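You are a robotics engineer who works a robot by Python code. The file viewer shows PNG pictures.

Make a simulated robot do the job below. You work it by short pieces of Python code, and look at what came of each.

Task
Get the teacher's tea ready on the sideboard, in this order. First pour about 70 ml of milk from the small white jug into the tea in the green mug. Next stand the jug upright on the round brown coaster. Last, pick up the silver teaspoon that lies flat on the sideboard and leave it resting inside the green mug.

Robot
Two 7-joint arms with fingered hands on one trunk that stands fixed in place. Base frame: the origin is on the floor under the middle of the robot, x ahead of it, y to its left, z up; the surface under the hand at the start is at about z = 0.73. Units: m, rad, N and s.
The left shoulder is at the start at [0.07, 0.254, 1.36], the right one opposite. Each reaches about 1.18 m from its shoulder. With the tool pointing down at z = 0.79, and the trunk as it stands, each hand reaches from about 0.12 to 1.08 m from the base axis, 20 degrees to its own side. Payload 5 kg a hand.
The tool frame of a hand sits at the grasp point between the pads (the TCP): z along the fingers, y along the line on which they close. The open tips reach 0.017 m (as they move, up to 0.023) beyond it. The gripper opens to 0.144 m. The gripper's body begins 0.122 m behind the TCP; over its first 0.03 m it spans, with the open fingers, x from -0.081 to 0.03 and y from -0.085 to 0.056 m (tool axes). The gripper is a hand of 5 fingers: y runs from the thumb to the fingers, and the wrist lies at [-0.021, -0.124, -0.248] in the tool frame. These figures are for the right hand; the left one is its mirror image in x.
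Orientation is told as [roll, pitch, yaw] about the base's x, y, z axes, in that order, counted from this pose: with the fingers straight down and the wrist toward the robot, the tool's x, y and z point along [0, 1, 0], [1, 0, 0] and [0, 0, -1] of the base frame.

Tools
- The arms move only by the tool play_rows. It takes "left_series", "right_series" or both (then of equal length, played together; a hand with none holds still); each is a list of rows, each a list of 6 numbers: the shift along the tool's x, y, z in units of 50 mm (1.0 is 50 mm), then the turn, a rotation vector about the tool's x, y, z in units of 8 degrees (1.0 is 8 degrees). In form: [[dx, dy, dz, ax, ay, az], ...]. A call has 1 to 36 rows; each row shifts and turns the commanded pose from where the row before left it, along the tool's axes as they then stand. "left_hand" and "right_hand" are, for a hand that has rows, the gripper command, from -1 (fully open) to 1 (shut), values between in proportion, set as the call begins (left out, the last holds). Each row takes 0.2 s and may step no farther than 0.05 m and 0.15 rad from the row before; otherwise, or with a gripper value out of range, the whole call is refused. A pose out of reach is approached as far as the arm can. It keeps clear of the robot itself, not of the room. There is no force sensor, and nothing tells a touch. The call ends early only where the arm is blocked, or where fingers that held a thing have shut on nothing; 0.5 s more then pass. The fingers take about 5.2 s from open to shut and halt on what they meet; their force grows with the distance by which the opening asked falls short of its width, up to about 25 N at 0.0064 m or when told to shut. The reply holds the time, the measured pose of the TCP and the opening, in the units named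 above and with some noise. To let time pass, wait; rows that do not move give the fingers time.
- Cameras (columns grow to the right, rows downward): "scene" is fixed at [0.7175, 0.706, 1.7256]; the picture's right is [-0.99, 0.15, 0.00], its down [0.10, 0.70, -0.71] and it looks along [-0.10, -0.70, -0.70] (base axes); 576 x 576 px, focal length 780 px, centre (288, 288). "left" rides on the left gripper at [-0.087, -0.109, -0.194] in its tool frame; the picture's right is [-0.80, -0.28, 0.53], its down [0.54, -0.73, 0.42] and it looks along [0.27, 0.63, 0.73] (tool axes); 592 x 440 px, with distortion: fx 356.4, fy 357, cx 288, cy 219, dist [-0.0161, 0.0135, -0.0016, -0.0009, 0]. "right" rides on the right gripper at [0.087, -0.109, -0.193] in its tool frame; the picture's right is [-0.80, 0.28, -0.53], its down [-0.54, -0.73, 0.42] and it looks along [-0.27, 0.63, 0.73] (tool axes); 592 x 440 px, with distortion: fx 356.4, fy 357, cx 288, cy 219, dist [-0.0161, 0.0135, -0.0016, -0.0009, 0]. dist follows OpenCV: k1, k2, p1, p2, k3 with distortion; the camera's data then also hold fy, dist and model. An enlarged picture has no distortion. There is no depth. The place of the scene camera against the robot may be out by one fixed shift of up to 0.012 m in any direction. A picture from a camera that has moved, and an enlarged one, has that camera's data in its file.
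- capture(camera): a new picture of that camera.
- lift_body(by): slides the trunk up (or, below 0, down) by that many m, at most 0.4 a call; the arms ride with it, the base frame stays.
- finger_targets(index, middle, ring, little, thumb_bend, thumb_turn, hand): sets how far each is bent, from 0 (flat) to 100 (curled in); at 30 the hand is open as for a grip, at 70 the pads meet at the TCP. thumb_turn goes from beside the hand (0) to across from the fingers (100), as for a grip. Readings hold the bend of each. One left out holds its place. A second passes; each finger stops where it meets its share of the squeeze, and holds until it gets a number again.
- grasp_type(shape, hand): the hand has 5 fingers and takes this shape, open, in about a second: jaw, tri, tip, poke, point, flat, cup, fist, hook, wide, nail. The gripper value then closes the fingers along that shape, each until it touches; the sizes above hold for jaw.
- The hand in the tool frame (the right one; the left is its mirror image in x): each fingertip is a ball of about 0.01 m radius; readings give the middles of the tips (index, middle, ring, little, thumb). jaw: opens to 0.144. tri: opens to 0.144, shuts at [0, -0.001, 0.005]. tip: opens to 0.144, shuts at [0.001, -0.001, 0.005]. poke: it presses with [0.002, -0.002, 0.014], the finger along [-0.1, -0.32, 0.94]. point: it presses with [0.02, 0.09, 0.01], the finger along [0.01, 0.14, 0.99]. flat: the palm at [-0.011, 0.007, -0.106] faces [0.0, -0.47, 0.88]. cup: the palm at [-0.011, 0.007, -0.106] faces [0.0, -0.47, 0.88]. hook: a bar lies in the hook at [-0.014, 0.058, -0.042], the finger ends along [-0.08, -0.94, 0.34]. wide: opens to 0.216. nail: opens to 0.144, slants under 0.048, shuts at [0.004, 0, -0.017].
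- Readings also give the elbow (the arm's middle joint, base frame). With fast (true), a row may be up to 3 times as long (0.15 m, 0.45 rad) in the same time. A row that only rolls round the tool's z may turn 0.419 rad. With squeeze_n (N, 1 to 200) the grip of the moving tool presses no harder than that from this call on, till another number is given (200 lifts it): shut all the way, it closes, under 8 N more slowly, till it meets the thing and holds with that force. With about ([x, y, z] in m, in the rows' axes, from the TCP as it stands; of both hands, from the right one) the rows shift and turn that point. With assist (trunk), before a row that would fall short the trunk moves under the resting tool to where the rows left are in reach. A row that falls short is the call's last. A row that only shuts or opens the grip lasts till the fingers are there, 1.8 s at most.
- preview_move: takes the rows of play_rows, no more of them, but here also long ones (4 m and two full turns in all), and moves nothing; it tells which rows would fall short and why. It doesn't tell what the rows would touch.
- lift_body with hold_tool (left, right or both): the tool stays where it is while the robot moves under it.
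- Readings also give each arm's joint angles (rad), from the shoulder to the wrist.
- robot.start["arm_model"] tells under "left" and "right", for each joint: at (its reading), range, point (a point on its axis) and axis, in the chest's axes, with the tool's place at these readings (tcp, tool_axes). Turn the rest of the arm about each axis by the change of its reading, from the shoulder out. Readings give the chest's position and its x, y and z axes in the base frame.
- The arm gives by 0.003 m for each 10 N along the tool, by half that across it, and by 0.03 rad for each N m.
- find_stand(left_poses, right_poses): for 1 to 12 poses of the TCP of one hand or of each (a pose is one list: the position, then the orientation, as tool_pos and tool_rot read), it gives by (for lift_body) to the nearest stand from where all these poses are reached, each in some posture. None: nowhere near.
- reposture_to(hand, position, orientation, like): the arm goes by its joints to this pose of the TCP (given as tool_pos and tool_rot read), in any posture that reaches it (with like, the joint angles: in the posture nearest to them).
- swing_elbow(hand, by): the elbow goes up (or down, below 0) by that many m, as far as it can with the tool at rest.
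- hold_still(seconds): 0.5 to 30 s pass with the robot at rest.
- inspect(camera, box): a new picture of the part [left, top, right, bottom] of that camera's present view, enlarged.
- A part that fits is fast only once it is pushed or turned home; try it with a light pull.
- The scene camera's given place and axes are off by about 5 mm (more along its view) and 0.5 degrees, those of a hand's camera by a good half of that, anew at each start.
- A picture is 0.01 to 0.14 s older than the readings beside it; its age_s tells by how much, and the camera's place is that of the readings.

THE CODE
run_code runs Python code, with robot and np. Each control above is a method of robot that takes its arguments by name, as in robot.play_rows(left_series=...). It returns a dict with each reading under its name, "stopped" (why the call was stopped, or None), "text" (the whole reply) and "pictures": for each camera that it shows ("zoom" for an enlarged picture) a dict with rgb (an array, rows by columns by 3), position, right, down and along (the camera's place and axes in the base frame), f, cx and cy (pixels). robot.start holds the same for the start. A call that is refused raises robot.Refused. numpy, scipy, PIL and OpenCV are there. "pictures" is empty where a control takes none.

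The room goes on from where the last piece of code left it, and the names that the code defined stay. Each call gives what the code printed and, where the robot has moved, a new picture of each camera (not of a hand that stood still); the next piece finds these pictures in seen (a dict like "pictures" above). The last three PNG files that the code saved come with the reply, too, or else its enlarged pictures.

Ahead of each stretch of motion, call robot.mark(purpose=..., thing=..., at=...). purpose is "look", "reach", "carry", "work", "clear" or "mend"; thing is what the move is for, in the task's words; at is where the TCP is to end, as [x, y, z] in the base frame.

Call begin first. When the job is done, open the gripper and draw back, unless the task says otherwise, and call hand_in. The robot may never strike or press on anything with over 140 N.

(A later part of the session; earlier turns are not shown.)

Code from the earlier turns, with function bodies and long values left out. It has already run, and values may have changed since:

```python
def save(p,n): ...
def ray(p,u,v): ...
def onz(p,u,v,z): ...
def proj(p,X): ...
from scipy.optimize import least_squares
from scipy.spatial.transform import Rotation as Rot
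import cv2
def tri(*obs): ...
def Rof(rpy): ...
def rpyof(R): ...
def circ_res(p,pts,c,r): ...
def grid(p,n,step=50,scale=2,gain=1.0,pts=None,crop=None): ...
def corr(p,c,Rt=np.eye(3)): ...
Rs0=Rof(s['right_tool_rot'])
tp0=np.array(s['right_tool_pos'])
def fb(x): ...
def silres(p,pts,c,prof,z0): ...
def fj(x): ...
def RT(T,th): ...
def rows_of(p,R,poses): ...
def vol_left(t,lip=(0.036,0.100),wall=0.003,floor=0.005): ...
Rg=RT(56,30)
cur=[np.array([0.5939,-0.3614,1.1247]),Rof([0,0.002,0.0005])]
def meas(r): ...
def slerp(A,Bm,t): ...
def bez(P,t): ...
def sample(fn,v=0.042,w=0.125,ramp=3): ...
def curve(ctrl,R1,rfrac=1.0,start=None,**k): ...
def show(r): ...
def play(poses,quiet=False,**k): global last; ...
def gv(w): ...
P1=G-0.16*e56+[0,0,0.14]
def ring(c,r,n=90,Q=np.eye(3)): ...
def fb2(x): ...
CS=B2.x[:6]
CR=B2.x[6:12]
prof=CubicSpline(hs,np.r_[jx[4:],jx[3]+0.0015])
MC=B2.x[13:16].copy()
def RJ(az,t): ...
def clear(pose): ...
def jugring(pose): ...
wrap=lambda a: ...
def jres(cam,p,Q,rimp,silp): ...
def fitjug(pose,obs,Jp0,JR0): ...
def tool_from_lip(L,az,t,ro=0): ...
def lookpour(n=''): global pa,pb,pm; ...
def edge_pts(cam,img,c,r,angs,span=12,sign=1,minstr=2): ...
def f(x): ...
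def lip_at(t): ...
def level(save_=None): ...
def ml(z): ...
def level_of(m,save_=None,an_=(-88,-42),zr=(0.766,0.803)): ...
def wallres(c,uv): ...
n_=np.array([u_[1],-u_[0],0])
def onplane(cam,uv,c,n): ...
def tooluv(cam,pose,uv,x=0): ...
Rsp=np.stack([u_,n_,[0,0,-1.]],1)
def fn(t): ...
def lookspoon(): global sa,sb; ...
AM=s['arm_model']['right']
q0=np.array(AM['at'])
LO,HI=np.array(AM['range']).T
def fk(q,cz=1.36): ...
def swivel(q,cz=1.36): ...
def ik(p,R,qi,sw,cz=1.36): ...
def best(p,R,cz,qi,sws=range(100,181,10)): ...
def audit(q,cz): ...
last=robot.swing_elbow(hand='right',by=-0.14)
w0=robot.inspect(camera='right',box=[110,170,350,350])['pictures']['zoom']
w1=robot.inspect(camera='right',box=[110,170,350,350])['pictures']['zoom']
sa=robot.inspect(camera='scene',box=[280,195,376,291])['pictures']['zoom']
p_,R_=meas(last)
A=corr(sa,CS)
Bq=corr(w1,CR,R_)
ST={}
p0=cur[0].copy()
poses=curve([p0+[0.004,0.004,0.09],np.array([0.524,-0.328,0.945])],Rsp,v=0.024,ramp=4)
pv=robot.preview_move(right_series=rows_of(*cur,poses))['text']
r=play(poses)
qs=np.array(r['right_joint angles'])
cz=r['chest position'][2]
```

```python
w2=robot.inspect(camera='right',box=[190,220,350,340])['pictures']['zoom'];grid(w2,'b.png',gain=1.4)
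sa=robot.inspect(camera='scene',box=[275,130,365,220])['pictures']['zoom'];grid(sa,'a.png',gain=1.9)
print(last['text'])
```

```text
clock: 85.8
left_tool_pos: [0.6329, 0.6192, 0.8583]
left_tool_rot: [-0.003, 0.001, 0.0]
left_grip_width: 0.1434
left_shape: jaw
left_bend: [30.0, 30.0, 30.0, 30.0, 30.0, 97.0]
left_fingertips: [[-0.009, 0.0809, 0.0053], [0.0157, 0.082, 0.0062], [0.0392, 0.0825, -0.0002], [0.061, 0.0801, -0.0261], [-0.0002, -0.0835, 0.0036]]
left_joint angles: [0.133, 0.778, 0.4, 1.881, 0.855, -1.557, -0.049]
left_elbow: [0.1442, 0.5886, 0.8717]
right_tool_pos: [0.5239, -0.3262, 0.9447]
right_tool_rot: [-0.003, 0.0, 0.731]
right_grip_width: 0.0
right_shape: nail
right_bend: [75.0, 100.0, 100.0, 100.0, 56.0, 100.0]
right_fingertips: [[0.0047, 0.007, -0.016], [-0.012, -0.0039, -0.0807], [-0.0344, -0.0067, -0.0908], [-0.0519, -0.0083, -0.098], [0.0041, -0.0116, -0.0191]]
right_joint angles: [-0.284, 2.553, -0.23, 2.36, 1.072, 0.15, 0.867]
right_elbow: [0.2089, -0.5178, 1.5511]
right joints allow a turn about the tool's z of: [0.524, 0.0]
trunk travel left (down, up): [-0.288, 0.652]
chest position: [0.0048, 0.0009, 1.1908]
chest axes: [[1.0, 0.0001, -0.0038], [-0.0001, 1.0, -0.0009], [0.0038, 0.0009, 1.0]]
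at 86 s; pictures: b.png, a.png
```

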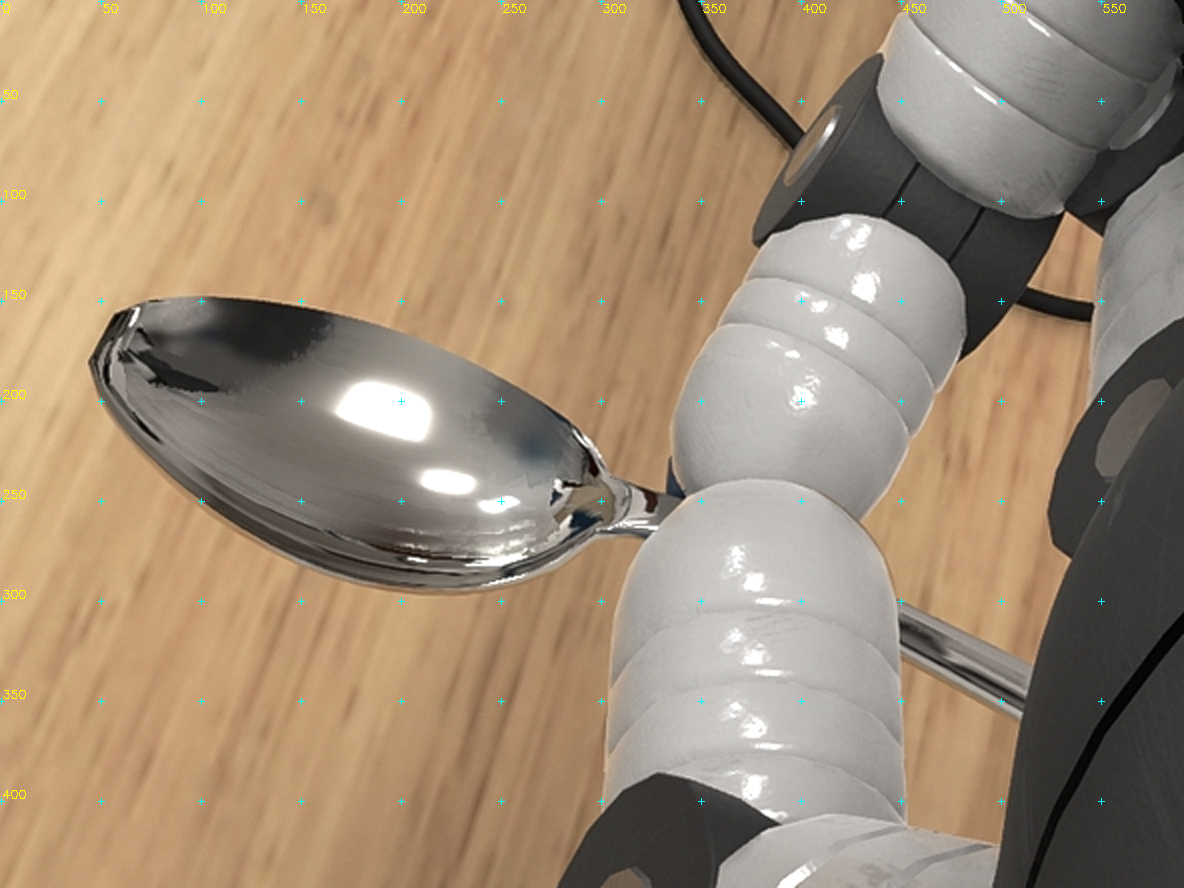

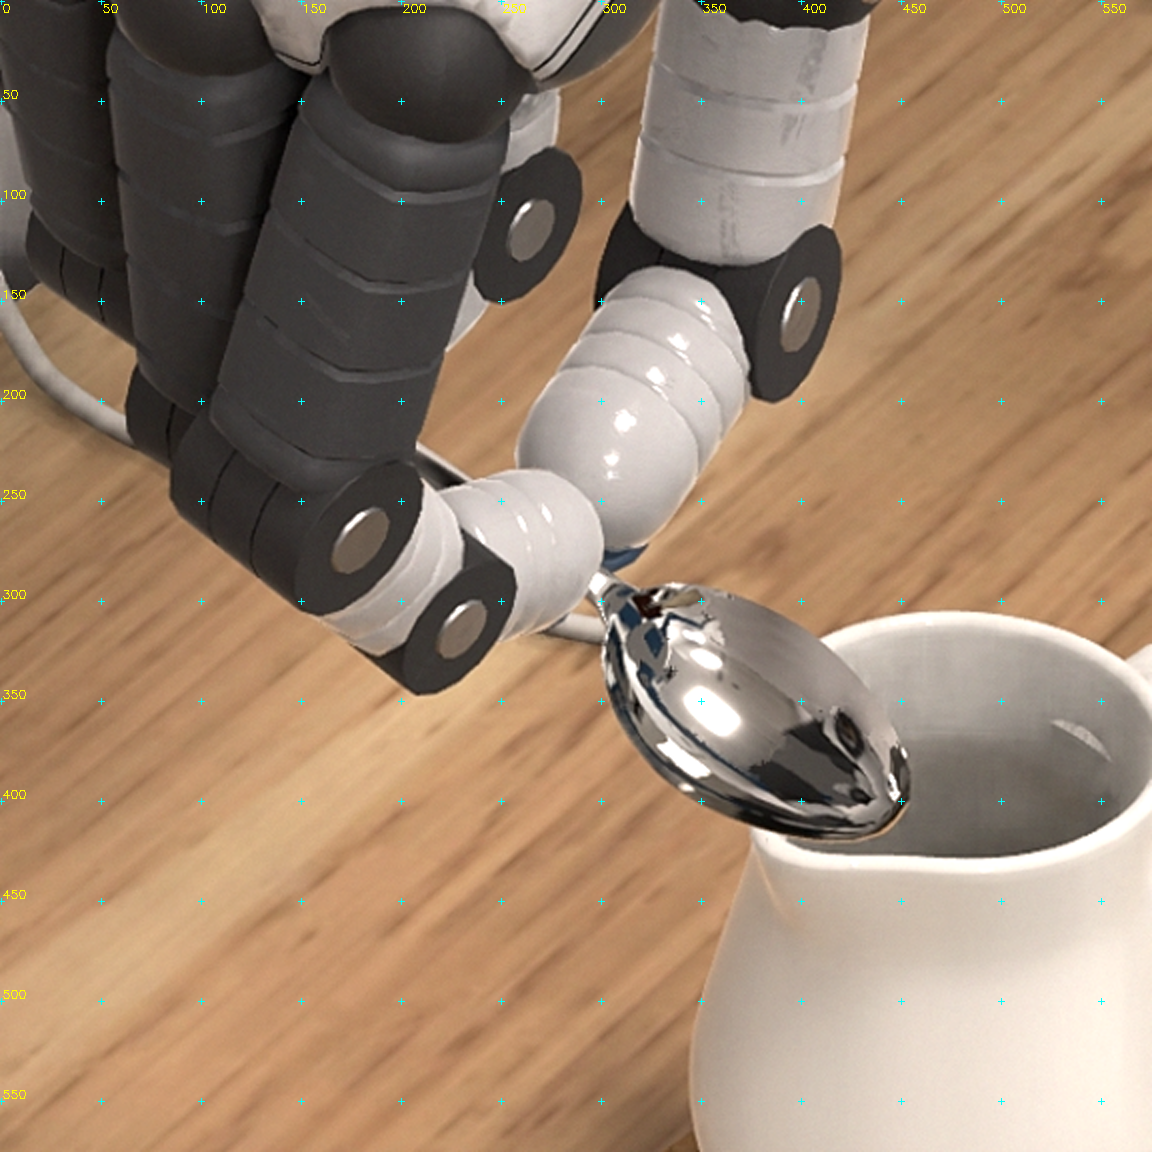

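```python
p_,R_=meas(last);A=corr(sa,CS);Bq=corr(w2,CR,R_)
for nm,a_,b_ in [('tip',(895,812),(103,335)),('neck',(607,590),(622,510))]:
    X,e=tri((A,np.array(a_)/2),(Bq,np.array(b_)/2));ST[nm]=R_.T@(X-p_);print(nm,X,ST[nm],np.linalg.norm(e[0]).round(4))
def simrows(q,poses,cz,sub=2):
    q=np.array(q,float);out=[];p,R,_=fk(q,cz)
    for pt_,Rt_ in poses:
        for k in range(1,sub+2):
            a=min(1,k/sub);pg_,Rg_=p+(pt_-p)*a,slerp(R,Rt_,a)
            def e(q):
                x,Q,_=fk(q,cz);return np.r_[pg_-x,Rot.from_matrix(Rg_@Q.T).as_rotvec()]
            e0=e(q);Jm=np.stack([(e0-e(q+1e-5*np.eye(7)[i]))/1e-5 for i in range(7)],1)
            q=q+Jm.T@np.linalg.solve(Jm@Jm.T+1e-6*np.eye(6),e0)
        p,R=pt_,Rt_;out.append(q.copy())
    return np.array(out)
print('check1',simrows(q0,curve([np.array([0.66,-0.12,1.02]),P1],Rg,start=[tp0,Rs0]),1.36)[-1],'real [0.222, 0.194, -0.618, 1.89, -0.216, -0.892, 1.765]')
print('check2',simrows([-0.766,1.913,0.152,2.271,0.899,-0.307,0.581],poses,1.19)[-1],'real',qs)
pe,Re=np.array([0.58,-0.255,0.96]),RT(138,103)
for sw in (72,80):
    qb,c=ik(pe,Re,np.array([0.4,1.0,-0.6,2.1,0.9,-1.0,0.0]),sw,cz);print(sw,qb)
    for T in (140,160):
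        ps_=curve([MC+[0.01,0,0.11]],RT(T,145),start=[pe,Re]);ps_+=curve([MC+[0.015,-0.01,0.01]],RT(T,145),start=list(ps_[-1]))
        Q=simrows(qb,ps_,cz);print(T,Q[-1],[fk(q,cz)[2][3].round(2).tolist() for q in Q[::4]],fk(Q[-1],cz)[2][[3,5]].round(2).tolist())
```

```text
tip [ 0.4827 -0.2901  0.9353] [ 0.0544 -0.0066  0.0092] 0.0004
neck [ 0.5143 -0.3208  0.9506] [ 0.0104 -0.0036 -0.0059] 0.0011
check1 [ 0.0867 -0.0723 -0.3751  1.8654 -0.1691 -0.8187  1.3669] real [0.222, 0.194, -0.618, 1.89, -0.216, -0.892, 1.765]
check2 [-0.3246  2.652  -0.261   2.3501  1.2846  0.2509  0.6913] real [-0.284  2.553 -0.23   2.36   1.072  0.15   0.867]
72 [ 0.8786  1.1555 -0.741   2.3661  1.168  -1.2932  0.1693]
140 [ 0.9831  0.4972 -1.3119  1.9051  0.0234 -1.3575  0.146 ] [[0.26, -0.67, 1.07], [0.38, -0.56, 1.02], [0.46, -0.44, 1.0], [0.44, -0.44, 0.98]] [[0.43, -0.45, 0.96], [0.57, -0.04, 1.0]]
160 [ 0.8706  0.6278 -1.1631  1.9641  0.1937 -0.9885 -0.1887] [[0.26, -0.67, 1.07], [0.36, -0.58, 1.02], [0.41, -0.5, 0.99], [0.4, -0.5, 0.97]] [[0.38, -0.5, 0.95], [0.58, -0.12, 1.0]]
80 [ 1.1439  1.2339 -1.0514  2.3662  1.1921 -1.17    0.223 ]
140 [ 1.1333  0.5198 -1.4906  1.9051  0.0832 -1.3498  0.2924] [[0.25, -0.68, 1.13], [0.39, -0.58, 1.08], [0.47, -0.46, 1.06], [0.47, -0.45, 1.04]] [[0.46, -0.46, 1.01], [0.57, -0.04, 1.0]]
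160 [ 1.0326  0.669  -1.3627  1.9642  0.1829 -0.9612 -0.0158] [[0.25, -0.68, 1.13], [0.36, -0.6, 1.08], [0.43, -0.52, 1.05], [0.42, -0.52, 1.02]] [[0.41, -0.52, 1.0], [0.58, -0.12, 1.0]]
at 86 s; pictures: none, as the robot has not moved
```

```python
pe,Re=np.array([0.57,-0.25,0.96]),RT(136,103)
qb,c=ik(pe,Re,np.array([0.9,1.2,-0.9,2.3,1.1,-1.2,0.2]),79,cz);print(qb)
au=np.array([audit(qs+(qb-qs)*k,cz) for k in np.linspace(0,1,11)]);print('wall',au[:,6].min(),'lowest',au[:,8].min())
assert au[:,6].min()>0.07
robot.mark(purpose='carry',thing='silver teaspoon to the green mug',at=(MC+[0,0,0.012]).tolist())
last=robot.reposture_to(hand='right',position=pe.tolist(),orientation=rpyof(Re).tolist(),like=qb.tolist())
cur[0],cur[1]=pe,Re;show(last)
w3=robot.inspect(camera='right',box=[190,220,350,340])['pictures']['zoom'];save(np.vstack([w2['rgb'],w3['rgb']]),'b.png')
```

```text
[ 1.1056  1.2224 -1.0088  2.3999  1.1549 -1.2126  0.2871]
wall 0.08 lowest 0.93
Traceback (most recent call last):
  File "code46", line 7, in <module>
    last=robot.reposture_to(hand='right',position=pe.tolist(),orientation=rpyof(Re).tolist(),like=qb.tolist())
Refused: it found no way there; nothing moved
at 86 s; pictures: scene
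```

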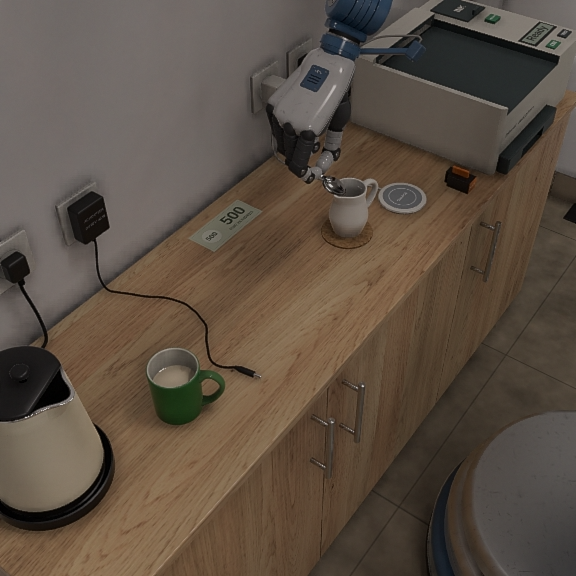

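```python
cur[0],cur[1]=meas(last);pn=cur[0].copy()
def dev(qb):
    ks=np.linspace(0,1,11);F=[fk(qs+(qb-qs)*k,cz) for k in ks]
    d=max(np.linalg.norm(f[0]-(F[0][0]*(1-k)+F[-1][0]*k)) for f,k in zip(F,ks))
    au=np.array([audit(qs+(qb-qs)*k,cz) for k in ks])
    return round(d,3),round(min(f[0][2] for f in F),3),au[:,6].min()
print(dev(qb))
cands=[]
for pe,Re in [(np.array([0.54,-0.31,0.95]),RT(132,90)),(np.array([0.56,-0.29,0.96]),RT(132,92)),(np.array([0.60,-0.26,0.96]),RT(130,95)),(np.array([0.60,-0.26,0.96]),RT(140,105))]:
    for sw in (70,82):
        qb,c=ik(pe,Re,np.array([0.5,1.2,-0.5,2.3,1.1,-1.2,0.2]),sw,cz);print(len(cands),pe,sw,qb.round(2),dev(qb),fk(qb,cz)[2][3].round(2));cands.append((pe,Re,qb))
```

```text
(np.float64(0.146), np.float64(0.934), np.float64(0.08))
0 [ 0.54 -0.31  0.95] 70 [ 0.42  1.24 -0.26  2.33  1.4  -1.27  0.12] (np.float64(0.089), np.float64(0.945), np.float64(0.1)) [ 0.17 -0.69  1.06]
1 [ 0.54 -0.31  0.95] 82 [ 0.78  1.41 -0.7   2.33  1.45 -1.07  0.15] (np.float64(0.121), np.float64(0.945), np.float64(0.08)) [ 0.16 -0.71  1.14]
2 [ 0.56 -0.29  0.96] 70 [ 0.64  1.21 -0.46  2.32  1.35 -1.28  0.17] (np.float64(0.113), np.float64(0.947), np.float64(0.08)) [ 0.2  -0.69  1.07]
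3 [ 0.56 -0.29  0.96] 82 [ 1.07  1.35 -0.98  2.32  1.4  -1.09  0.22] (np.float64(0.147), np.float64(0.946), np.float64(0.07)) [ 0.19 -0.7   1.15]
4 [ 0.6  -0.26  0.96] 70 [ 0.87  1.12 -0.71  2.28  1.22 -1.31  0.27] (np.float64(0.146), np.float64(0.937), np.float64(0.06)) [ 0.26 -0.67  1.07]
5 [ 0.6  -0.26  0.96] 82 [ 1.26  1.23 -1.17  2.28  1.27 -1.13  0.34] (np.float64(0.171), np.float64(0.936), np.float64(0.05)) [ 0.25 -0.69  1.15]
6 [ 0.6  -0.26  0.96] 70 [ 0.85  1.12 -0.7   2.33  1.15 -1.3   0.09] (np.float64(0.14), np.float64(0.935), np.float64(0.08)) [ 0.26 -0.67  1.06]
7 [ 0.6  -0.26  0.96] 82 [ 1.24  1.23 -1.16  2.33  1.19 -1.12  0.17] (np.float64(0.164), np.float64(0.934), np.float64(0.07)) [ 0.25 -0.69  1.14]
at 86 s; pictures: none, as the robot has not moved
```

```python
for i in (0,2):
    pe,Re,qb=cands[i]
    try:
        last=robot.reposture_to(hand='right',position=pe.tolist(),orientation=rpyof(Re).tolist(),like=qb.tolist())
        cur[0],cur[1]=pe,Re;show(last);break
    except robot.Refused as e: print(i,e)
w3=robot.inspect(camera='right',box=[190,220,350,340])['pictures']['zoom'];save(np.vstack([w2['rgb'],w3['rgb']]),'b.png')
```

```text
0 it found no way there; nothing moved
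2 it found no way there; nothing moved
at 86 s; pictures: scene, b.png
```

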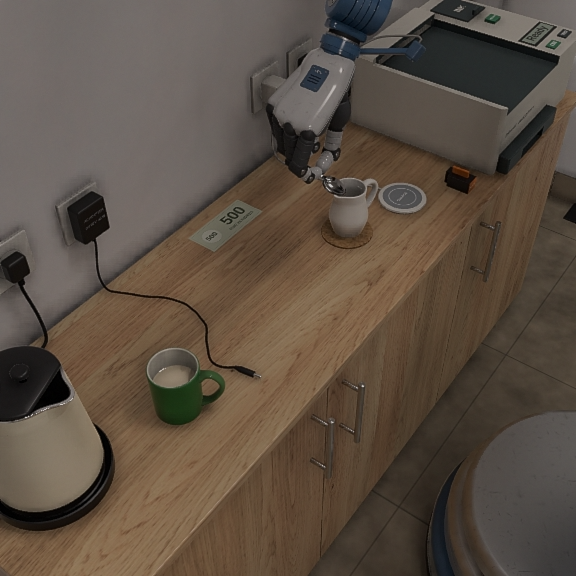

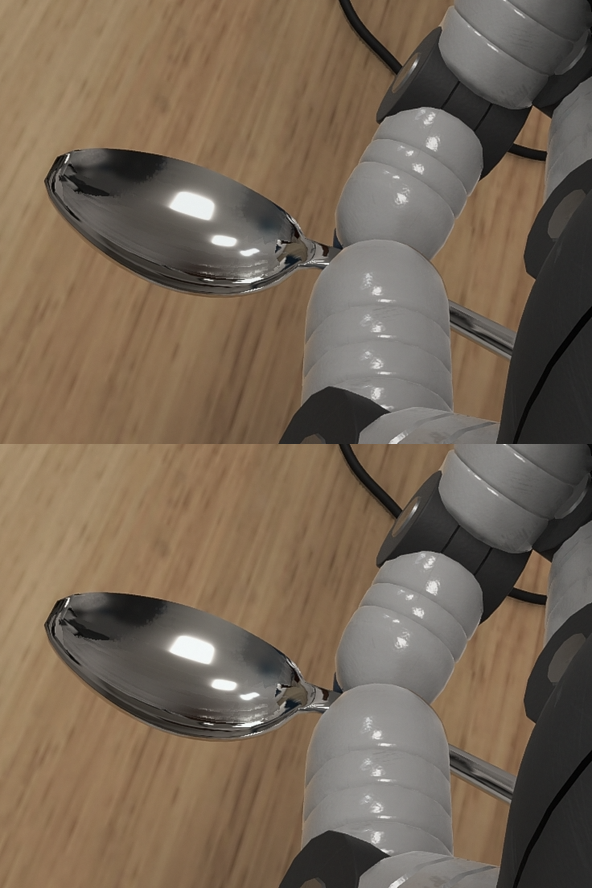

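```python
pn,Rn=meas(last)
pm_,Rm_,_=fk(qs,cz);print(pm_-pn)
def sweep(p,R,q,sw0,sw1,show_=5):
    for i,sw in enumerate(np.arange(sw0,sw1,-1.0)):
        q,c=ik(p,R,q,sw,cz)
        if i%show_==0: print('  ',round(sw),q.round(2),fk(q,cz)[2][3].round(2))
    return q
q=sweep(pm_,Rm_,qs.copy(),152,70)
```

```text
[-0.0024 -0.0015  0.0036]
   152 [-0.28  2.54 -0.22  2.36  1.01  0.14  0.92] [ 0.21 -0.53  1.55]
   147 [-0.26  2.46 -0.2   2.36  0.4   0.08  1.51] [ 0.2  -0.55  1.53]
   142 [-0.24  2.39 -0.17  2.36 -0.63  0.09  2.51] [ 0.18 -0.58  1.51]
   137 [-0.22  2.31 -0.14  2.36 -1.09  0.16  2.96] [ 0.17 -0.6   1.49]
   132 [-0.21  2.23 -0.11  2.36 -1.28  0.23  3.12] [ 0.16 -0.63  1.46]
   127 [-0.2   2.16 -0.09  2.36 -1.38  0.31  3.19] [ 0.15 -0.65  1.44]
   122 [-0.18  2.08 -0.05  2.36 -1.44  0.4   3.23] [ 0.15 -0.66  1.41]
   117 [-0.18  2.   -0.02  2.36 -1.49  0.48  3.25] [ 0.14 -0.68  1.38]
   112 [-0.18  1.92  0.02  2.36 -1.52  0.56  3.26] [ 0.13 -0.69  1.34]
   107 [-0.19  1.85  0.07  2.36 -1.55  0.64  3.27] [ 0.13 -0.7   1.31]
   102 [-0.22  1.77  0.14  2.36 -1.58  0.73  3.27] [ 0.13 -0.71  1.28]
   97 [-0.33  1.69  0.28  2.36 -1.6   0.81  3.27] [ 0.12 -0.72  1.24]
   92 [-0.79  1.62  0.78  2.36 -1.63  0.89  3.26] [ 0.12 -0.72  1.21]
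   87 [-2.39  1.63  2.42  2.36 -1.65  0.98  3.26] [ 0.12 -0.72  1.17]
   82 [-2.8   1.7   2.87  2.36 -1.67  1.06  3.25] [ 0.13 -0.72  1.14]
   77 [-2.9   1.77  3.01  2.36 -1.69  1.14  3.24] [ 0.13 -0.71  1.1 ]
   72 [-2.93  1.85  3.08  2.36 -1.72  1.22  3.22] [ 0.13 -0.7   1.07]
at 86 s; pictures: none, as the robot has not moved
```

```python
def fkJ(q,cz):
    T=np.eye(4);pts=[];axs=[]
    for i in range(7):
        a=AX[i];p=PT[i];pts.append(T[:3,:3]@p+T[:3,3]);axs.append(T[:3,:3]@a)
        Q=cv2.Rodrigues(a*(q[i]-q0[i]))[0];M_=np.eye(4);M_[:3,:3]=Q;M_[:3,3]=p-Q@p;T=T@M_
    c=np.array([0.0057,0.0005,cz]);x=c+CQ@(T[:3,:3]@TCP0+T[:3,3]);P=c+np.array(pts)@CQ.T;W=np.array(axs)@CQ.T
    return x,CQ@T[:3,:3]@TA0,P,np.vstack([np.cross(W,x-P).T,W.T])
AX=np.array(AM['axis']);AX/=np.linalg.norm(AX,axis=1)[:,None];PT=np.array(AM['point']);TCP0=np.array(AM['tcp']);TA0=Rot.from_matrix(np.array(AM['tool_axes']).T).as_matrix();CQ=Rot.from_rotvec([0,0.004,0]).as_matrix()
def simrows(q,poses,cz,sub=2):
    q=np.array(q,float);out=[];p,R,_,_=fkJ(q,cz);worst=0
    for pt_,Rt_ in poses:
        for k in range(1,sub+3):
            a=min(1,k/sub);pg_,Rg_=p+(pt_-p)*a,slerp(R,Rt_,a)
            x,Q,_,Jm=fkJ(q,cz);e0=np.r_[pg_-x,cv2.Rodrigues(Rg_@Q.T)[0].ravel()];free=np.ones(7)
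            for it in range(3):
                Jf=Jm*free;dq=Jf.T@np.linalg.solve(Jf@Jf.T+1e-5*np.eye(6),e0)
                bad=((q+dq>HI-0.01)&(dq>0))|((q+dq<LO+0.01)&(dq<0))
                if not bad.any():break
                free[bad]=0
            q=q+dq*min(1,0.3/max(1e-9,np.abs(dq).max()))
        worst=max(worst,np.linalg.norm(e0));p,R=pt_,Rt_;out.append(q.copy())
    return np.array(out),worst
for dp,T,th in [((0,0,0),145,115),((0,0,0),155,115),((0,0,0),165,120),((0.02,0,0.02),165,130),((0.04,0,0.03),170,140),((0,-0.02,0),150,120),((0,-0.04,0),140,115),((0.0,-0.05,0.02),145,125),((0.03,-0.02,0.03),165,135)]:
    pe,Re=pm_+dp,RT(T,th)
    Q,w=simrows(qs,curve([pe],Re,start=[pm_,Rm_],w=0.06,v=0.02),cz);q=Q[-1];sw=swivel(q)
    print(dp,T,th,'after rows',q.round(2),'sw',round(sw),'err',round(w,4),'maxstep',np.abs(np.diff(np.vstack([qs,Q]),axis=0)).max().round(2))
    tr=[]
    for s_ in np.arange(sw,75,-1.0):
        q,c=ik(pe,Re,q,s_,cz);tr.append(q)
        if q[0]>1.25 or q[0]<-1.15:break
    tr=np.array(tr);print('     swing end',q.round(2),'sw',round(s_),'min|q6|',np.abs(tr[:,5]).min().round(2),'inlim',bool(((tr>LO)&(tr<HI)).all()))
```

```text
(0, 0, 0) 145 115 after rows [-0.22  2.23 -0.1   2.5   0.62 -0.34  0.78] sw 132 err 0.018 maxstep 0.08
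     swing end [-1.64  1.59  1.61  2.54  1.09 -0.92  0.04] sw 91 min|q6| 0.37 inlim False
(0, 0, 0) 155 115 after rows [-0.16  2.23 -0.18  2.49  0.72 -0.18  0.52] sw 133 err 0.0 maxstep 0.04
     swing end [ 1.67  1.59 -1.69  2.49  1.28 -0.83 -0.27] sw 91 min|q6| 0.18 inlim True
(0, 0, 0) 165 120 after rows [-0.13  2.21 -0.25  2.48  0.63 -0.08  0.39] sw 132 err 0.0 maxstep 0.04
     swing end [ 1.5   1.63 -1.55  2.49  1.39 -0.74 -0.57] sw 91 min|q6| 0.08 inlim True
(0.02, 0, 0.02) 165 130 after rows [-0.08  2.11 -0.25  2.5   0.37 -0.21  0.5 ] sw 126 err 0.0111 maxstep 0.06
     swing end [ 1.29  1.64 -1.36  2.53  1.15 -0.66 -0.47] sw 93 min|q6| 0.23 inlim False
(0.04, 0, 0.03) 170 140 after rows [-0.01  1.99 -0.32  2.5   0.12 -0.22  0.48] sw 120 err 0.01 maxstep 0.08
     swing end [ 1.41  1.67 -1.53  2.53  1.01 -0.52 -0.56] sw 94 min|q6| 0.24 inlim False
(0, -0.02, 0) 150 120 after rows [-0.13  2.19 -0.22  2.5   0.48 -0.3   0.72] sw 130 err 0.0175 maxstep 0.08
     swing end [ 1.26  1.63 -1.32  2.55  1.08 -0.82 -0.12] sw 92 min|q6| 0.33 inlim False
(0, -0.04, 0) 140 115 after rows [-0.1   2.19 -0.23  2.5   0.67 -0.37  0.72] sw 130 err 0.0088 maxstep 0.08
     swing end [ 1.27  1.63 -1.3   2.52  1.09 -0.9   0.05] sw 92 min|q6| 0.38 inlim False
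(0.0, -0.05, 0.02) 145 125 after rows [-0.09  2.27 -0.3   2.5   0.18 -0.33  1.04] sw 136 err 0.0345 maxstep 0.13
     swing end [ 1.29  1.69 -1.33  2.58  0.96 -0.85 -0.03] sw 93 min|q6| 0.4 inlim False
(0.03, -0.02, 0.03) 165 135 after rows [ 0.03  2.06 -0.35  2.5   0.28 -0.22  0.48] sw 123 err 0.0092 maxstep 0.07
     swing end [ 1.29  1.69 -1.38  2.53  1.09 -0.59 -0.5 ] sw 94 min|q6| 0.24 inlim False
at 86 s; pictures: none, as the robot has not moved
```

```python
for dp,T,th in [((0,-0.05,0),143,110),((0,-0.05,0),146,112),((0,-0.04,0),148,112),((0,-0.06,0),142,111),((0.01,-0.05,0),150,115),((0,-0.07,0),142,110)]:
    pe,Re=pm_+dp,RT(T,th)
    Q,w=simrows(qs,curve([pe],Re,start=[pm_,Rm_],w=0.06,v=0.02),cz);q=Q[-1];sw=swivel(q)
    print(dp,T,th,'after rows',q.round(2),'sw',round(sw),'err',round(w,4),'maxstep',np.abs(np.diff(np.vstack([qs,Q]),axis=0)).max().round(2))
    tr=[]
    for s_ in np.arange(sw,75,-1.0):
        q,c=ik(pe,Re,q,s_,cz);tr.append(q)
        if q[0]>1.15 or q[0]<-1.15:break
    tr=np.array(tr);print('     swing end',q.round(2),'sw',round(s_),fk(q,cz)[2][3],'min|q6|',np.abs(tr[:,5]).min().round(2),'inlim',bool(((tr>LO)&(tr<HI)).all()))
    ps_=curve([MC+[0.01,0,0.11]],RT(155,142),start=[pe,Re],v=0.02,w=0.06);ps_+=curve([MC+[0.015,-0.01,0.01]],RT(155,142),start=list(ps_[-1]))
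    for qq in (tr[-1],tr[-4],tr[-9],tr[-16]):
        Q,w=simrows(qq,ps_,cz);print('        from',qq[:3].round(2),round(fk(qq,cz)[2][3][2],3),'end',Q[-1].round(2),round(w,4),fk(Q[-1],cz)[2][3].round(2))
```

```text
(0, -0.05, 0) 143 110 after rows [-0.1   2.28 -0.3   2.45  0.82 -0.16  0.6 ] sw 136 err 0.0 maxstep 0.05
     swing end [ 1.19  1.65 -1.22  2.45  1.31 -0.85 -0.14] sw 92 [ 0.0691 -0.7232  1.2044] min|q6| 0.16 inlim True
        from [ 1.19  1.65 -1.22] 1.204 end [ 1.1   0.64 -1.42  1.95  0.21 -1.05  0.1 ] 0.0 [ 0.43 -0.51  1.02]
        from [ 0.77  1.68 -0.82] 1.226 end [ 0.88  0.59 -1.15  1.95  0.2  -1.09 -0.13] 0.0 [ 0.39 -0.49  0.94]
        from [ 0.42  1.74 -0.51] 1.261 end [ 0.75  0.53 -0.99  1.95  0.19 -1.11 -0.27] 0.0 [ 0.37 -0.47  0.9 ]
        from [ 0.21  1.84 -0.36] 1.31 end [ 0.7   0.5  -0.92  1.95  0.18 -1.12 -0.35] 0.0016 [ 0.36 -0.45  0.88]
(0, -0.05, 0) 146 112 after rows [-0.08  2.27 -0.31  2.45  0.78 -0.15  0.57] sw 135 err 0.0 maxstep 0.04
     swing end [ 1.22  1.66 -1.25  2.45  1.31 -0.83 -0.21] sw 92 [ 0.0639 -0.7232  1.2048] min|q6| 0.15 inlim True
        from [ 1.22  1.66 -1.25] 1.205 end [ 1.12  0.64 -1.44  1.95  0.21 -1.04  0.11] 0.0 [ 0.43 -0.51  1.02]
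        from [ 0.83  1.69 -0.88] 1.226 end [ 0.9   0.6  -1.18  1.95  0.2  -1.08 -0.11] 0.0 [ 0.4  -0.49  0.95]
        from [ 0.47  1.75 -0.56] 1.262 end [ 0.76  0.54 -1.    1.95  0.19 -1.11 -0.27] 0.0 [ 0.37 -0.47  0.9 ]
        from [ 0.24  1.85 -0.39] 1.31 end [ 0.7   0.5  -0.92  1.95  0.18 -1.12 -0.35] 0.0019 [ 0.36 -0.45  0.88]
(0, -0.04, 0) 148 112 after rows [-0.1   2.28 -0.29  2.46  0.78 -0.13  0.56] sw 136 err 0.0 maxstep 0.04
     swing end [ 1.27  1.65 -1.3   2.46  1.33 -0.83 -0.24] sw 92 [ 0.0709 -0.7233  1.2006] min|q6| 0.13 inlim True
        from [ 1.27  1.65 -1.3 ] 1.201 end [ 1.14  0.65 -1.47  1.95  0.21 -1.04  0.13] 0.0 [ 0.43 -0.51  1.03]
        from [ 0.8   1.67 -0.85] 1.222 end [ 0.88  0.59 -1.16  1.95  0.2  -1.09 -0.13] 0.0 [ 0.39 -0.49  0.94]
        from [ 0.42  1.73 -0.51] 1.257 end [ 0.75  0.53 -0.98  1.95  0.18 -1.11 -0.28] 0.0 [ 0.37 -0.46  0.9 ]
        from [ 0.2   1.84 -0.35] 1.306 end [ 0.7   0.5  -0.92  1.95  0.18 -1.12 -0.35] 0.0024 [ 0.36 -0.45  0.88]
(0, -0.06, 0) 142 111 after rows [-0.07  2.26 -0.32  2.45  0.8  -0.18  0.6 ] sw 135 err 0.0 maxstep 0.05
     swing end [ 1.3   1.67 -1.32  2.45  1.29 -0.85 -0.14] sw 92 [ 0.0602 -0.7232  1.2028] min|q6| 0.18 inlim True
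        from [ 1.3   1.67 -1.32] 1.203 end [ 1.16  0.65 -1.5   1.95  0.21 -1.03  0.16] 0.0 [ 0.43 -0.51  1.04]
        from [ 0.9   1.69 -0.95] 1.224 end [ 0.94  0.61 -1.23  1.95  0.2  -1.08 -0.06] 0.0 [ 0.4  -0.5   0.96]
        from [ 0.53  1.75 -0.61] 1.26 end [ 0.79  0.55 -1.03  1.95  0.19 -1.11 -0.24] 0.0 [ 0.38 -0.47  0.91]
        from [ 0.28  1.85 -0.43] 1.308 end [ 0.71  0.51 -0.94  1.95  0.18 -1.12 -0.33] 0.0 [ 0.36 -0.46  0.88]
(0.01, -0.05, 0) 150 115 after rows [-0.09  2.24 -0.3   2.44  0.73 -0.14  0.52] sw 134 err 0.0 maxstep 0.04
     swing end [ 1.28  1.66 -1.32  2.44  1.32 -0.8  -0.31] sw 92 [ 0.0657 -0.7233  1.2015] min|q6| 0.14 inlim True
        from [ 1.28  1.66 -1.32] 1.201 end [ 1.14  0.65 -1.47  1.95  0.21 -1.04  0.13] 0.0 [ 0.43 -0.51  1.03]
        from [ 0.85  1.68 -0.91] 1.223 end [ 0.9   0.6  -1.18  1.95  0.2  -1.08 -0.11] 0.0 [ 0.4  -0.49  0.95]
        from [ 0.46  1.74 -0.57] 1.258 end [ 0.75  0.53 -0.99  1.95  0.19 -1.11 -0.28] 0.0 [ 0.37 -0.47  0.9 ]
        from [ 0.23  1.84 -0.39] 1.307 end [ 0.69  0.49 -0.9   1.95  0.18 -1.13 -0.36] 0.001 [ 0.36 -0.45  0.87]
(0, -0.07, 0) 142 110 after rows [-0.07  2.3  -0.35  2.43  0.82 -0.12  0.59] sw 137 err 0.0 maxstep 0.04
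     swing end [ 1.25  1.69 -1.27  2.43  1.34 -0.84 -0.18] sw 92 [ 0.0531 -0.7228  1.2074] min|q6| 0.12 inlim True
        from [ 1.25  1.69 -1.27] 1.207 end [ 1.13  0.65 -1.46  1.95  0.21 -1.04  0.13] 0.0 [ 0.43 -0.51  1.03]
        from [ 0.91  1.71 -0.96] 1.229 end [ 0.95  0.61 -1.24  1.95  0.2  -1.07 -0.06] 0.0 [ 0.4  -0.5   0.97]
        from [ 0.57  1.76 -0.66] 1.264 end [ 0.8   0.56 -1.05  1.95  0.19 -1.1  -0.22] 0.0 [ 0.38 -0.47  0.91]
        from [ 0.32  1.86 -0.47] 1.312 end [ 0.72  0.51 -0.95  1.95  0.18 -1.12 -0.32] 0.0 [ 0.36 -0.46  0.89]
at 86 s; pictures: none, as the robot has not moved
```

```python
cur[0],cur[1]=meas(last)
poses=curve([cur[0]+[0,-0.055,0]],RT(143,111),w=0.05,v=0.02,ramp=4)
pv=robot.preview_move(right_series=rows_of(*cur,poses))['text'];print(len(poses),pv)
assert pv.startswith('every')
robot.mark(purpose='carry',thing='silver teaspoon to the green mug',at=(MC+[0,0,0.012]).tolist())
r=play(poses)
def extra(r): print([l for l in r['text'].split('\n') if not l.startswith(('left','right_','chest','trunk','clock'))])
extra(r)
w3=robot.inspect(camera='right',box=[190,220,350,340])['pictures']['zoom'];save(np.vstack([w2['rgb'],w3['rgb']]),'b.png')
qs=np.array(last['right_joint angles']);pm_,Rm_,_=fk(qs,cz);q=sweep(pm_,Rm_,qs.copy(),swivel(qs),84,4)
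```

```text
13 every row is in reach
right fingertips at the last pose, as now bent (base frame): [[0.521, -0.37, 0.958], [0.509, -0.374, 1.025], [0.521, -0.387, 1.042], [0.531, -0.397, 1.055], [0.511, -0.385, 0.96]]
stopped None t 89.0 pos [ 0.5239 -0.3833  0.9446] err [ 0.     -0.0021 -0.0001] roterr [-0.0043  0.0026 -0.001 ] w 0.0
bend [75.0, 100.0, 100.0, 100.0, 56.0, 100.0] tips [[0.0047, 0.007, -0.016], [-0.012, -0.0039, -0.0807], [-0.0344, -0.0067, -0.0908], [-0.0519, -0.0083, -0.098], [0.0028, -0.0108, -0.0176]]
q [-0.086, 2.274, -0.311, 2.454, 0.745, -0.173, 0.653] elbow [0.1268, -0.6195, 1.4808] chest [0.003, 0.0005, 1.1898]
["right joints allow a turn about the tool's z of: [0.175, -0.349]"]
   136 [-0.09  2.27 -0.31  2.45  0.74 -0.17  0.65] [ 0.13 -0.62  1.48]
   132 [-0.06  2.21 -0.31  2.45  0.95 -0.22  0.43] [ 0.12 -0.64  1.46]
   128 [-0.02  2.15 -0.3   2.45  1.07 -0.28  0.28] [ 0.11 -0.65  1.44]
   124 [ 0.01  2.09 -0.3   2.45  1.15 -0.34  0.18] [ 0.1  -0.67  1.42]
   120 [ 0.05  2.03 -0.31  2.45  1.2  -0.4   0.11] [ 0.09 -0.68  1.39]
   116 [ 0.1   1.97 -0.32  2.45  1.23 -0.47  0.06] [ 0.09 -0.69  1.37]
   112 [ 0.16  1.91 -0.35  2.45  1.25 -0.53  0.01] [ 0.08 -0.7   1.34]
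   108 [ 0.23  1.85 -0.39  2.45  1.27 -0.6  -0.03] [ 0.07 -0.71  1.31]
   104 [ 0.34  1.8  -0.46  2.45  1.28 -0.66 -0.06] [ 0.07 -0.71  1.29]
   100 [ 0.5   1.74 -0.59  2.45  1.28 -0.73 -0.09] [ 0.07 -0.72  1.26]
   96 [ 0.79  1.69 -0.85  2.45  1.29 -0.79 -0.12] [ 0.06 -0.72  1.23]
   92 [ 1.32  1.66 -1.35  2.45  1.29 -0.86 -0.14] [ 0.06 -0.72  1.2 ]
   88 [ 2.    1.67 -1.99  2.45  1.28 -0.92 -0.17] [ 0.06 -0.72  1.17]
at 89 s; pictures: scene, right, b.png
```

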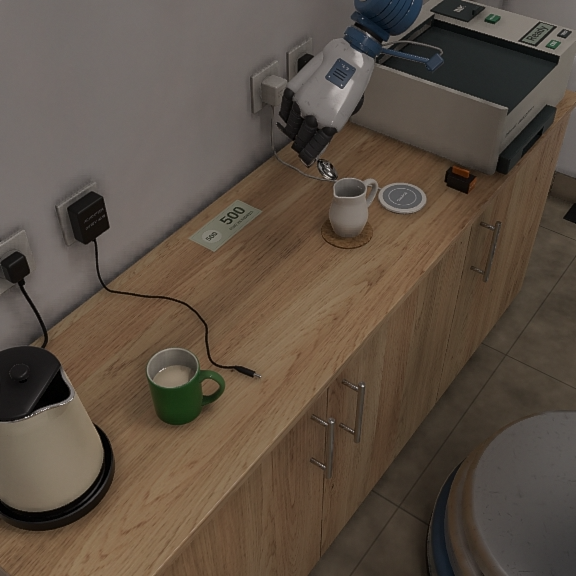

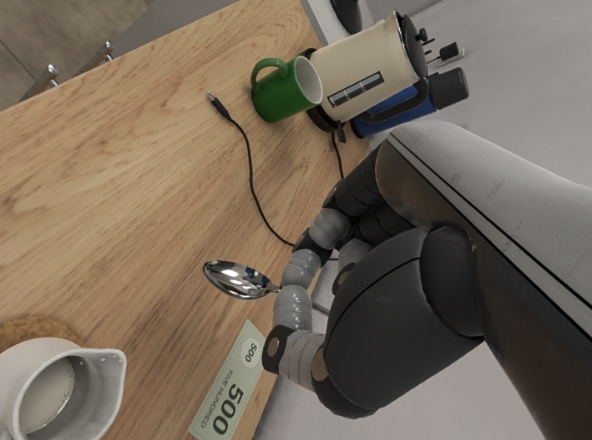

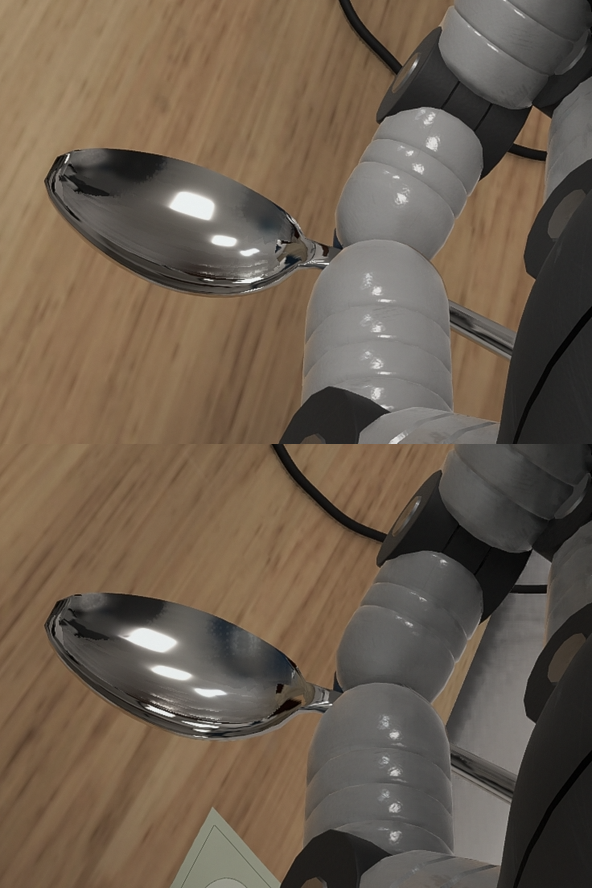

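```python
jm=robot.inspect(camera='right',box=[0,325,150,440])['pictures']['zoom'];jm_pose=meas(last);grid(jm,'a.png',gain=1.5)
last=robot.swing_elbow(hand='right',by=-0.275);show(last);extra(last)
w3=robot.inspect(camera='right',box=[190,220,350,340])['pictures']['zoom'];save(np.vstack([w2['rgb'],w3['rgb']]),'b.png')
```

```text
stopped None t 93.2 pos [ 0.5242 -0.3834  0.9448] err [ 0.0003 -0.0022  0.0001] roterr [-0.0017  0.0044 -0.001 ] w 0.0
bend [75.0, 100.0, 100.0, 100.0, 56.0, 100.0] tips [[0.0047, 0.007, -0.016], [-0.012, -0.0039, -0.0807], [-0.0344, -0.0067, -0.0908], [-0.0519, -0.0083, -0.098], [0.0028, -0.0108, -0.0176]]
q [1.079, 1.669, -1.114, 2.454, 1.29, -0.834, -0.134] elbow [0.0646, -0.7217, 1.2098] chest [0.0028, 0.0001, 1.1893]
[]
at 93 s; pictures: scene, a.png, b.png
```

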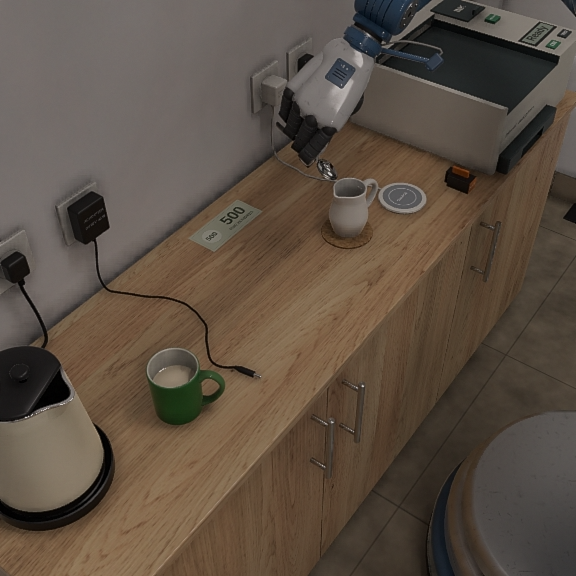

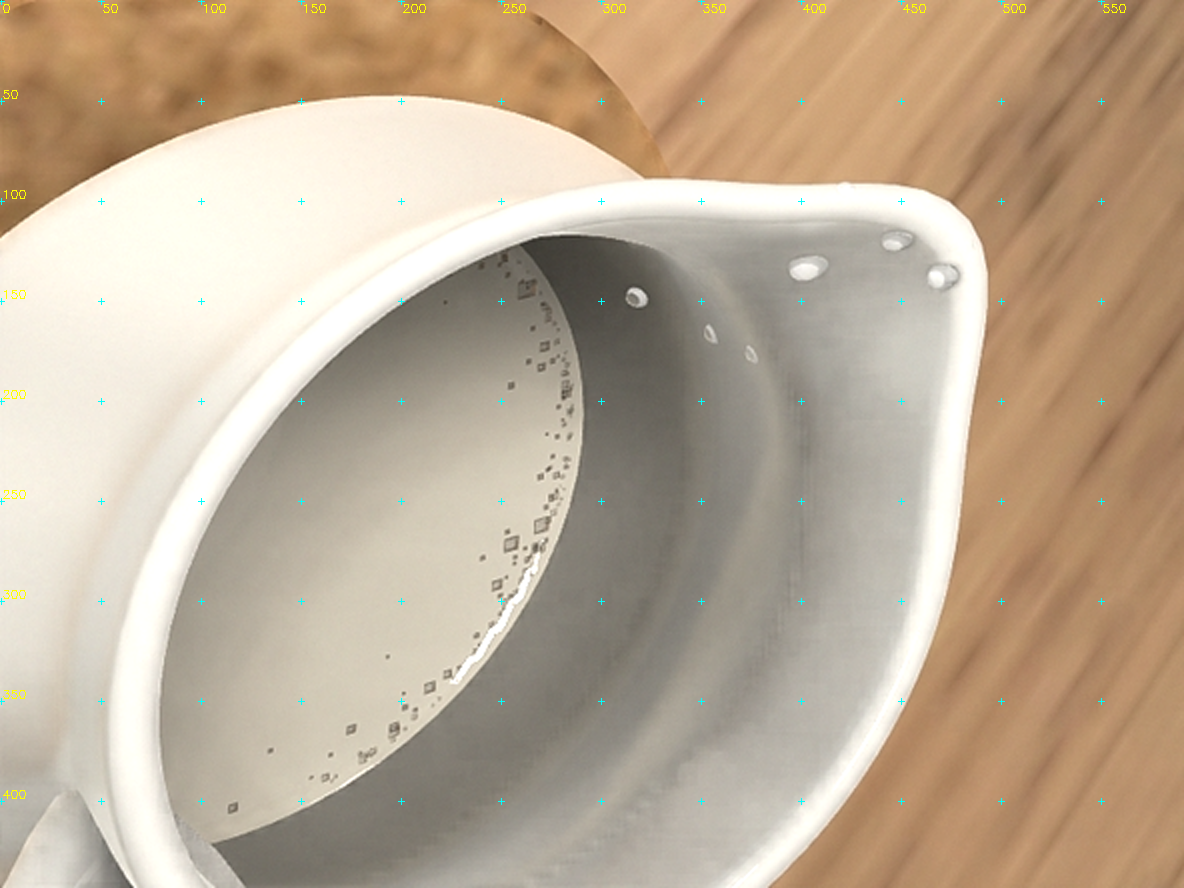

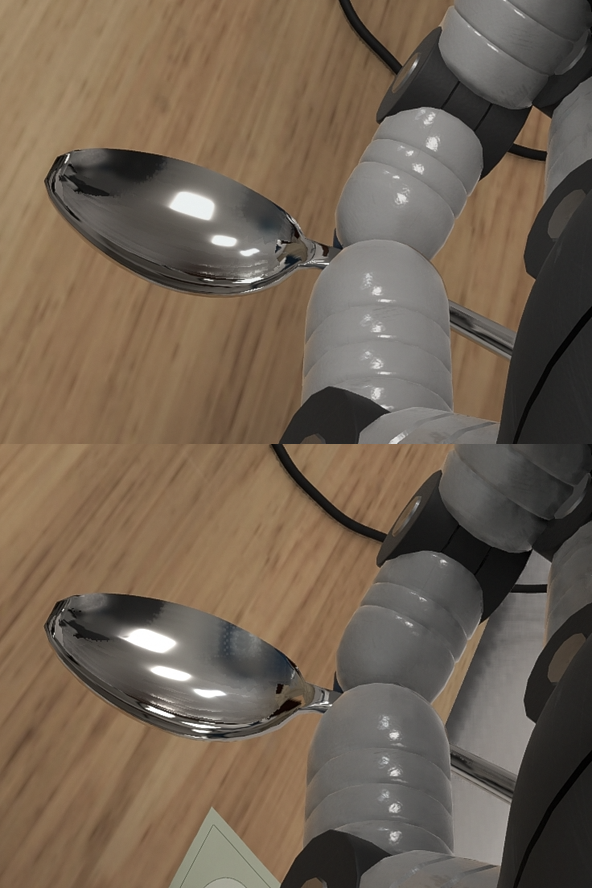

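```python
# cross-check of the poured amount from the milk left in the jug
Jm_=corr(jm,CR,jm_pose[1])
rp=np.array([(160,850),(136,740),(145,620),(190,500),(260,395),(360,300),(470,235),(900,700),(840,795),(770,865)])/2
o=least_squares(lambda x:np.array(circ_res(Jm_,rp,np.r_[x[:2],0.8335],x[2])),[.44,-.43,.03]);print(o.x,np.abs(o.fun).max())
mk2=np.array([(525,248),(562,305),(583,400),(572,500),(530,600),(460,690),(370,772),(290,815),(220,842)])/2
for h in (0.014,0.016,0.018,0.02,0.022):
    print(h,round(float(prof(h))-0.0037,4),np.array(circ_res(Jm_,mk2,np.r_[o.x[:2],0.8335-0.0998+h],0)),round(vol_left(0,(0,0.040),0.0037)-vol_left(0,(0,h),0.0037)))
TI=155;eT=np.array([np.cos(np.radians(TI)),np.sin(np.radians(TI)),0]);Ri=RT(TI,145)
MC2=np.array([0.7838,-0.0572,0.826])
Pi=MC2-0.019*eT-Ri@ST['neck'];Pi[2]=0.835
axw=Ri@np.array([0.137,-0.0096,0.030]);axw/=np.linalg.norm(axw)
Ppre=Pi+[0,0,0.065]-0.008*eT
print('tip at release',Pi+Ri@ST['tip']-MC2,'tip pre',Ppre+Ri@ST['tip']-MC2)
cur[0],cur[1]=meas(last)
poses=curve([np.array([0.64,-0.25,0.95]),Ppre+[-0.01,-0.01,0.06],Ppre],Ri,v=0.026,w=0.05,ramp=5)
Q,w=simrows(np.array(last['right_joint angles']),poses+[(Pi,Ri)],cz);print(Q[-1],w,fk(Q[-1],cz)[2][3],np.abs(np.diff(Q,axis=0)).max())
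pv=robot.preview_move(right_series=rows_of(*cur,poses+[(Pi,Ri)]))['text'];print(len(poses),pv)
assert pv.startswith('every') and w<0.003 and fk(Q[-1],cz)[2][3][2]>0.96
robot.mark(purpose='carry',thing='silver teaspoon to the green mug',at=Pi.tolist())
r=play(poses);extra(r)
def lookins():
    global w4,sa
    p_,R_=meas(last)
    w4=robot.inspect(camera='right',box=[90,170,370,380])['pictures']['zoom'];grid(w4,'b.png',gain=1.4,pts=[(proj(corr(w4,CR,R_),ring(MC2,0.0381)),(255,0,0))])
    sa=robot.inspect(camera='scene',box=[110,270,260,420])['pictures']['zoom'];grid(sa,'a.png',gain=1.8)
lookins()
```

```text
[ 0.4396 -0.4313  0.0302] 0.0003391682124541037
0.014 0.0281 [0.0321 0.0325 0.0329 0.0333 0.0335 0.0331 0.0332 0.0327 0.0324] 83
0.016 0.0288 [0.0316 0.0319 0.0321 0.0325 0.0326 0.0323 0.0325 0.032  0.0319] 78
0.018 0.0295 [0.0311 0.0312 0.0314 0.0316 0.0318 0.0315 0.0318 0.0314 0.0314] 73
0.02 0.0302 [0.0306 0.0306 0.0306 0.0308 0.0309 0.0307 0.0311 0.0308 0.0309] 67
0.022 0.0308 [0.0301 0.03   0.0298 0.0299 0.03   0.0299 0.0304 0.0303 0.0304] 61
tip at release [ 0.0043 -0.0054 -0.0409] tip pre [ 0.0116 -0.0087  0.0241]
[ 1.0318  0.6196 -1.356   1.922   0.1455 -1.0404  0.0328] 9.754710117217536e-07 [ 0.4183 -0.4978  0.9915] 0.12153728632651525
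23 every row is in reach
right fingertips at the last pose, as now bent (base frame): [[0.803, -0.052, 0.84], [0.758, -0.044, 0.891], [0.762, -0.049, 0.916], [0.764, -0.052, 0.934], [0.794, -0.068, 0.843]]
stopped None t 98.1 pos [ 0.8212 -0.0686  0.8998] err [ 0.0016  0.0013 -0.0002] roterr [-0.0018  0.0008 -0.0065] w 0.0
bend [75.0, 100.0, 100.0, 100.0, 56.0, 100.0] tips [[0.0047, 0.007, -0.016], [-0.012, -0.0039, -0.0807], [-0.0344, -0.0067, -0.0908], [-0.0519, -0.0083, -0.098], [0.0028, -0.0108, -0.0176]]
q [1.138, 0.634, -1.339, 1.97, 0.264, -1.107, 0.003] elbow [0.4363, -0.5007, 1.0307] chest [0.007, 0.0016, 1.189]
["right joints allow a turn about the tool's z of: [2.967, -3.84]"]
at 98 s; pictures: scene, right, b.png, a.png
```

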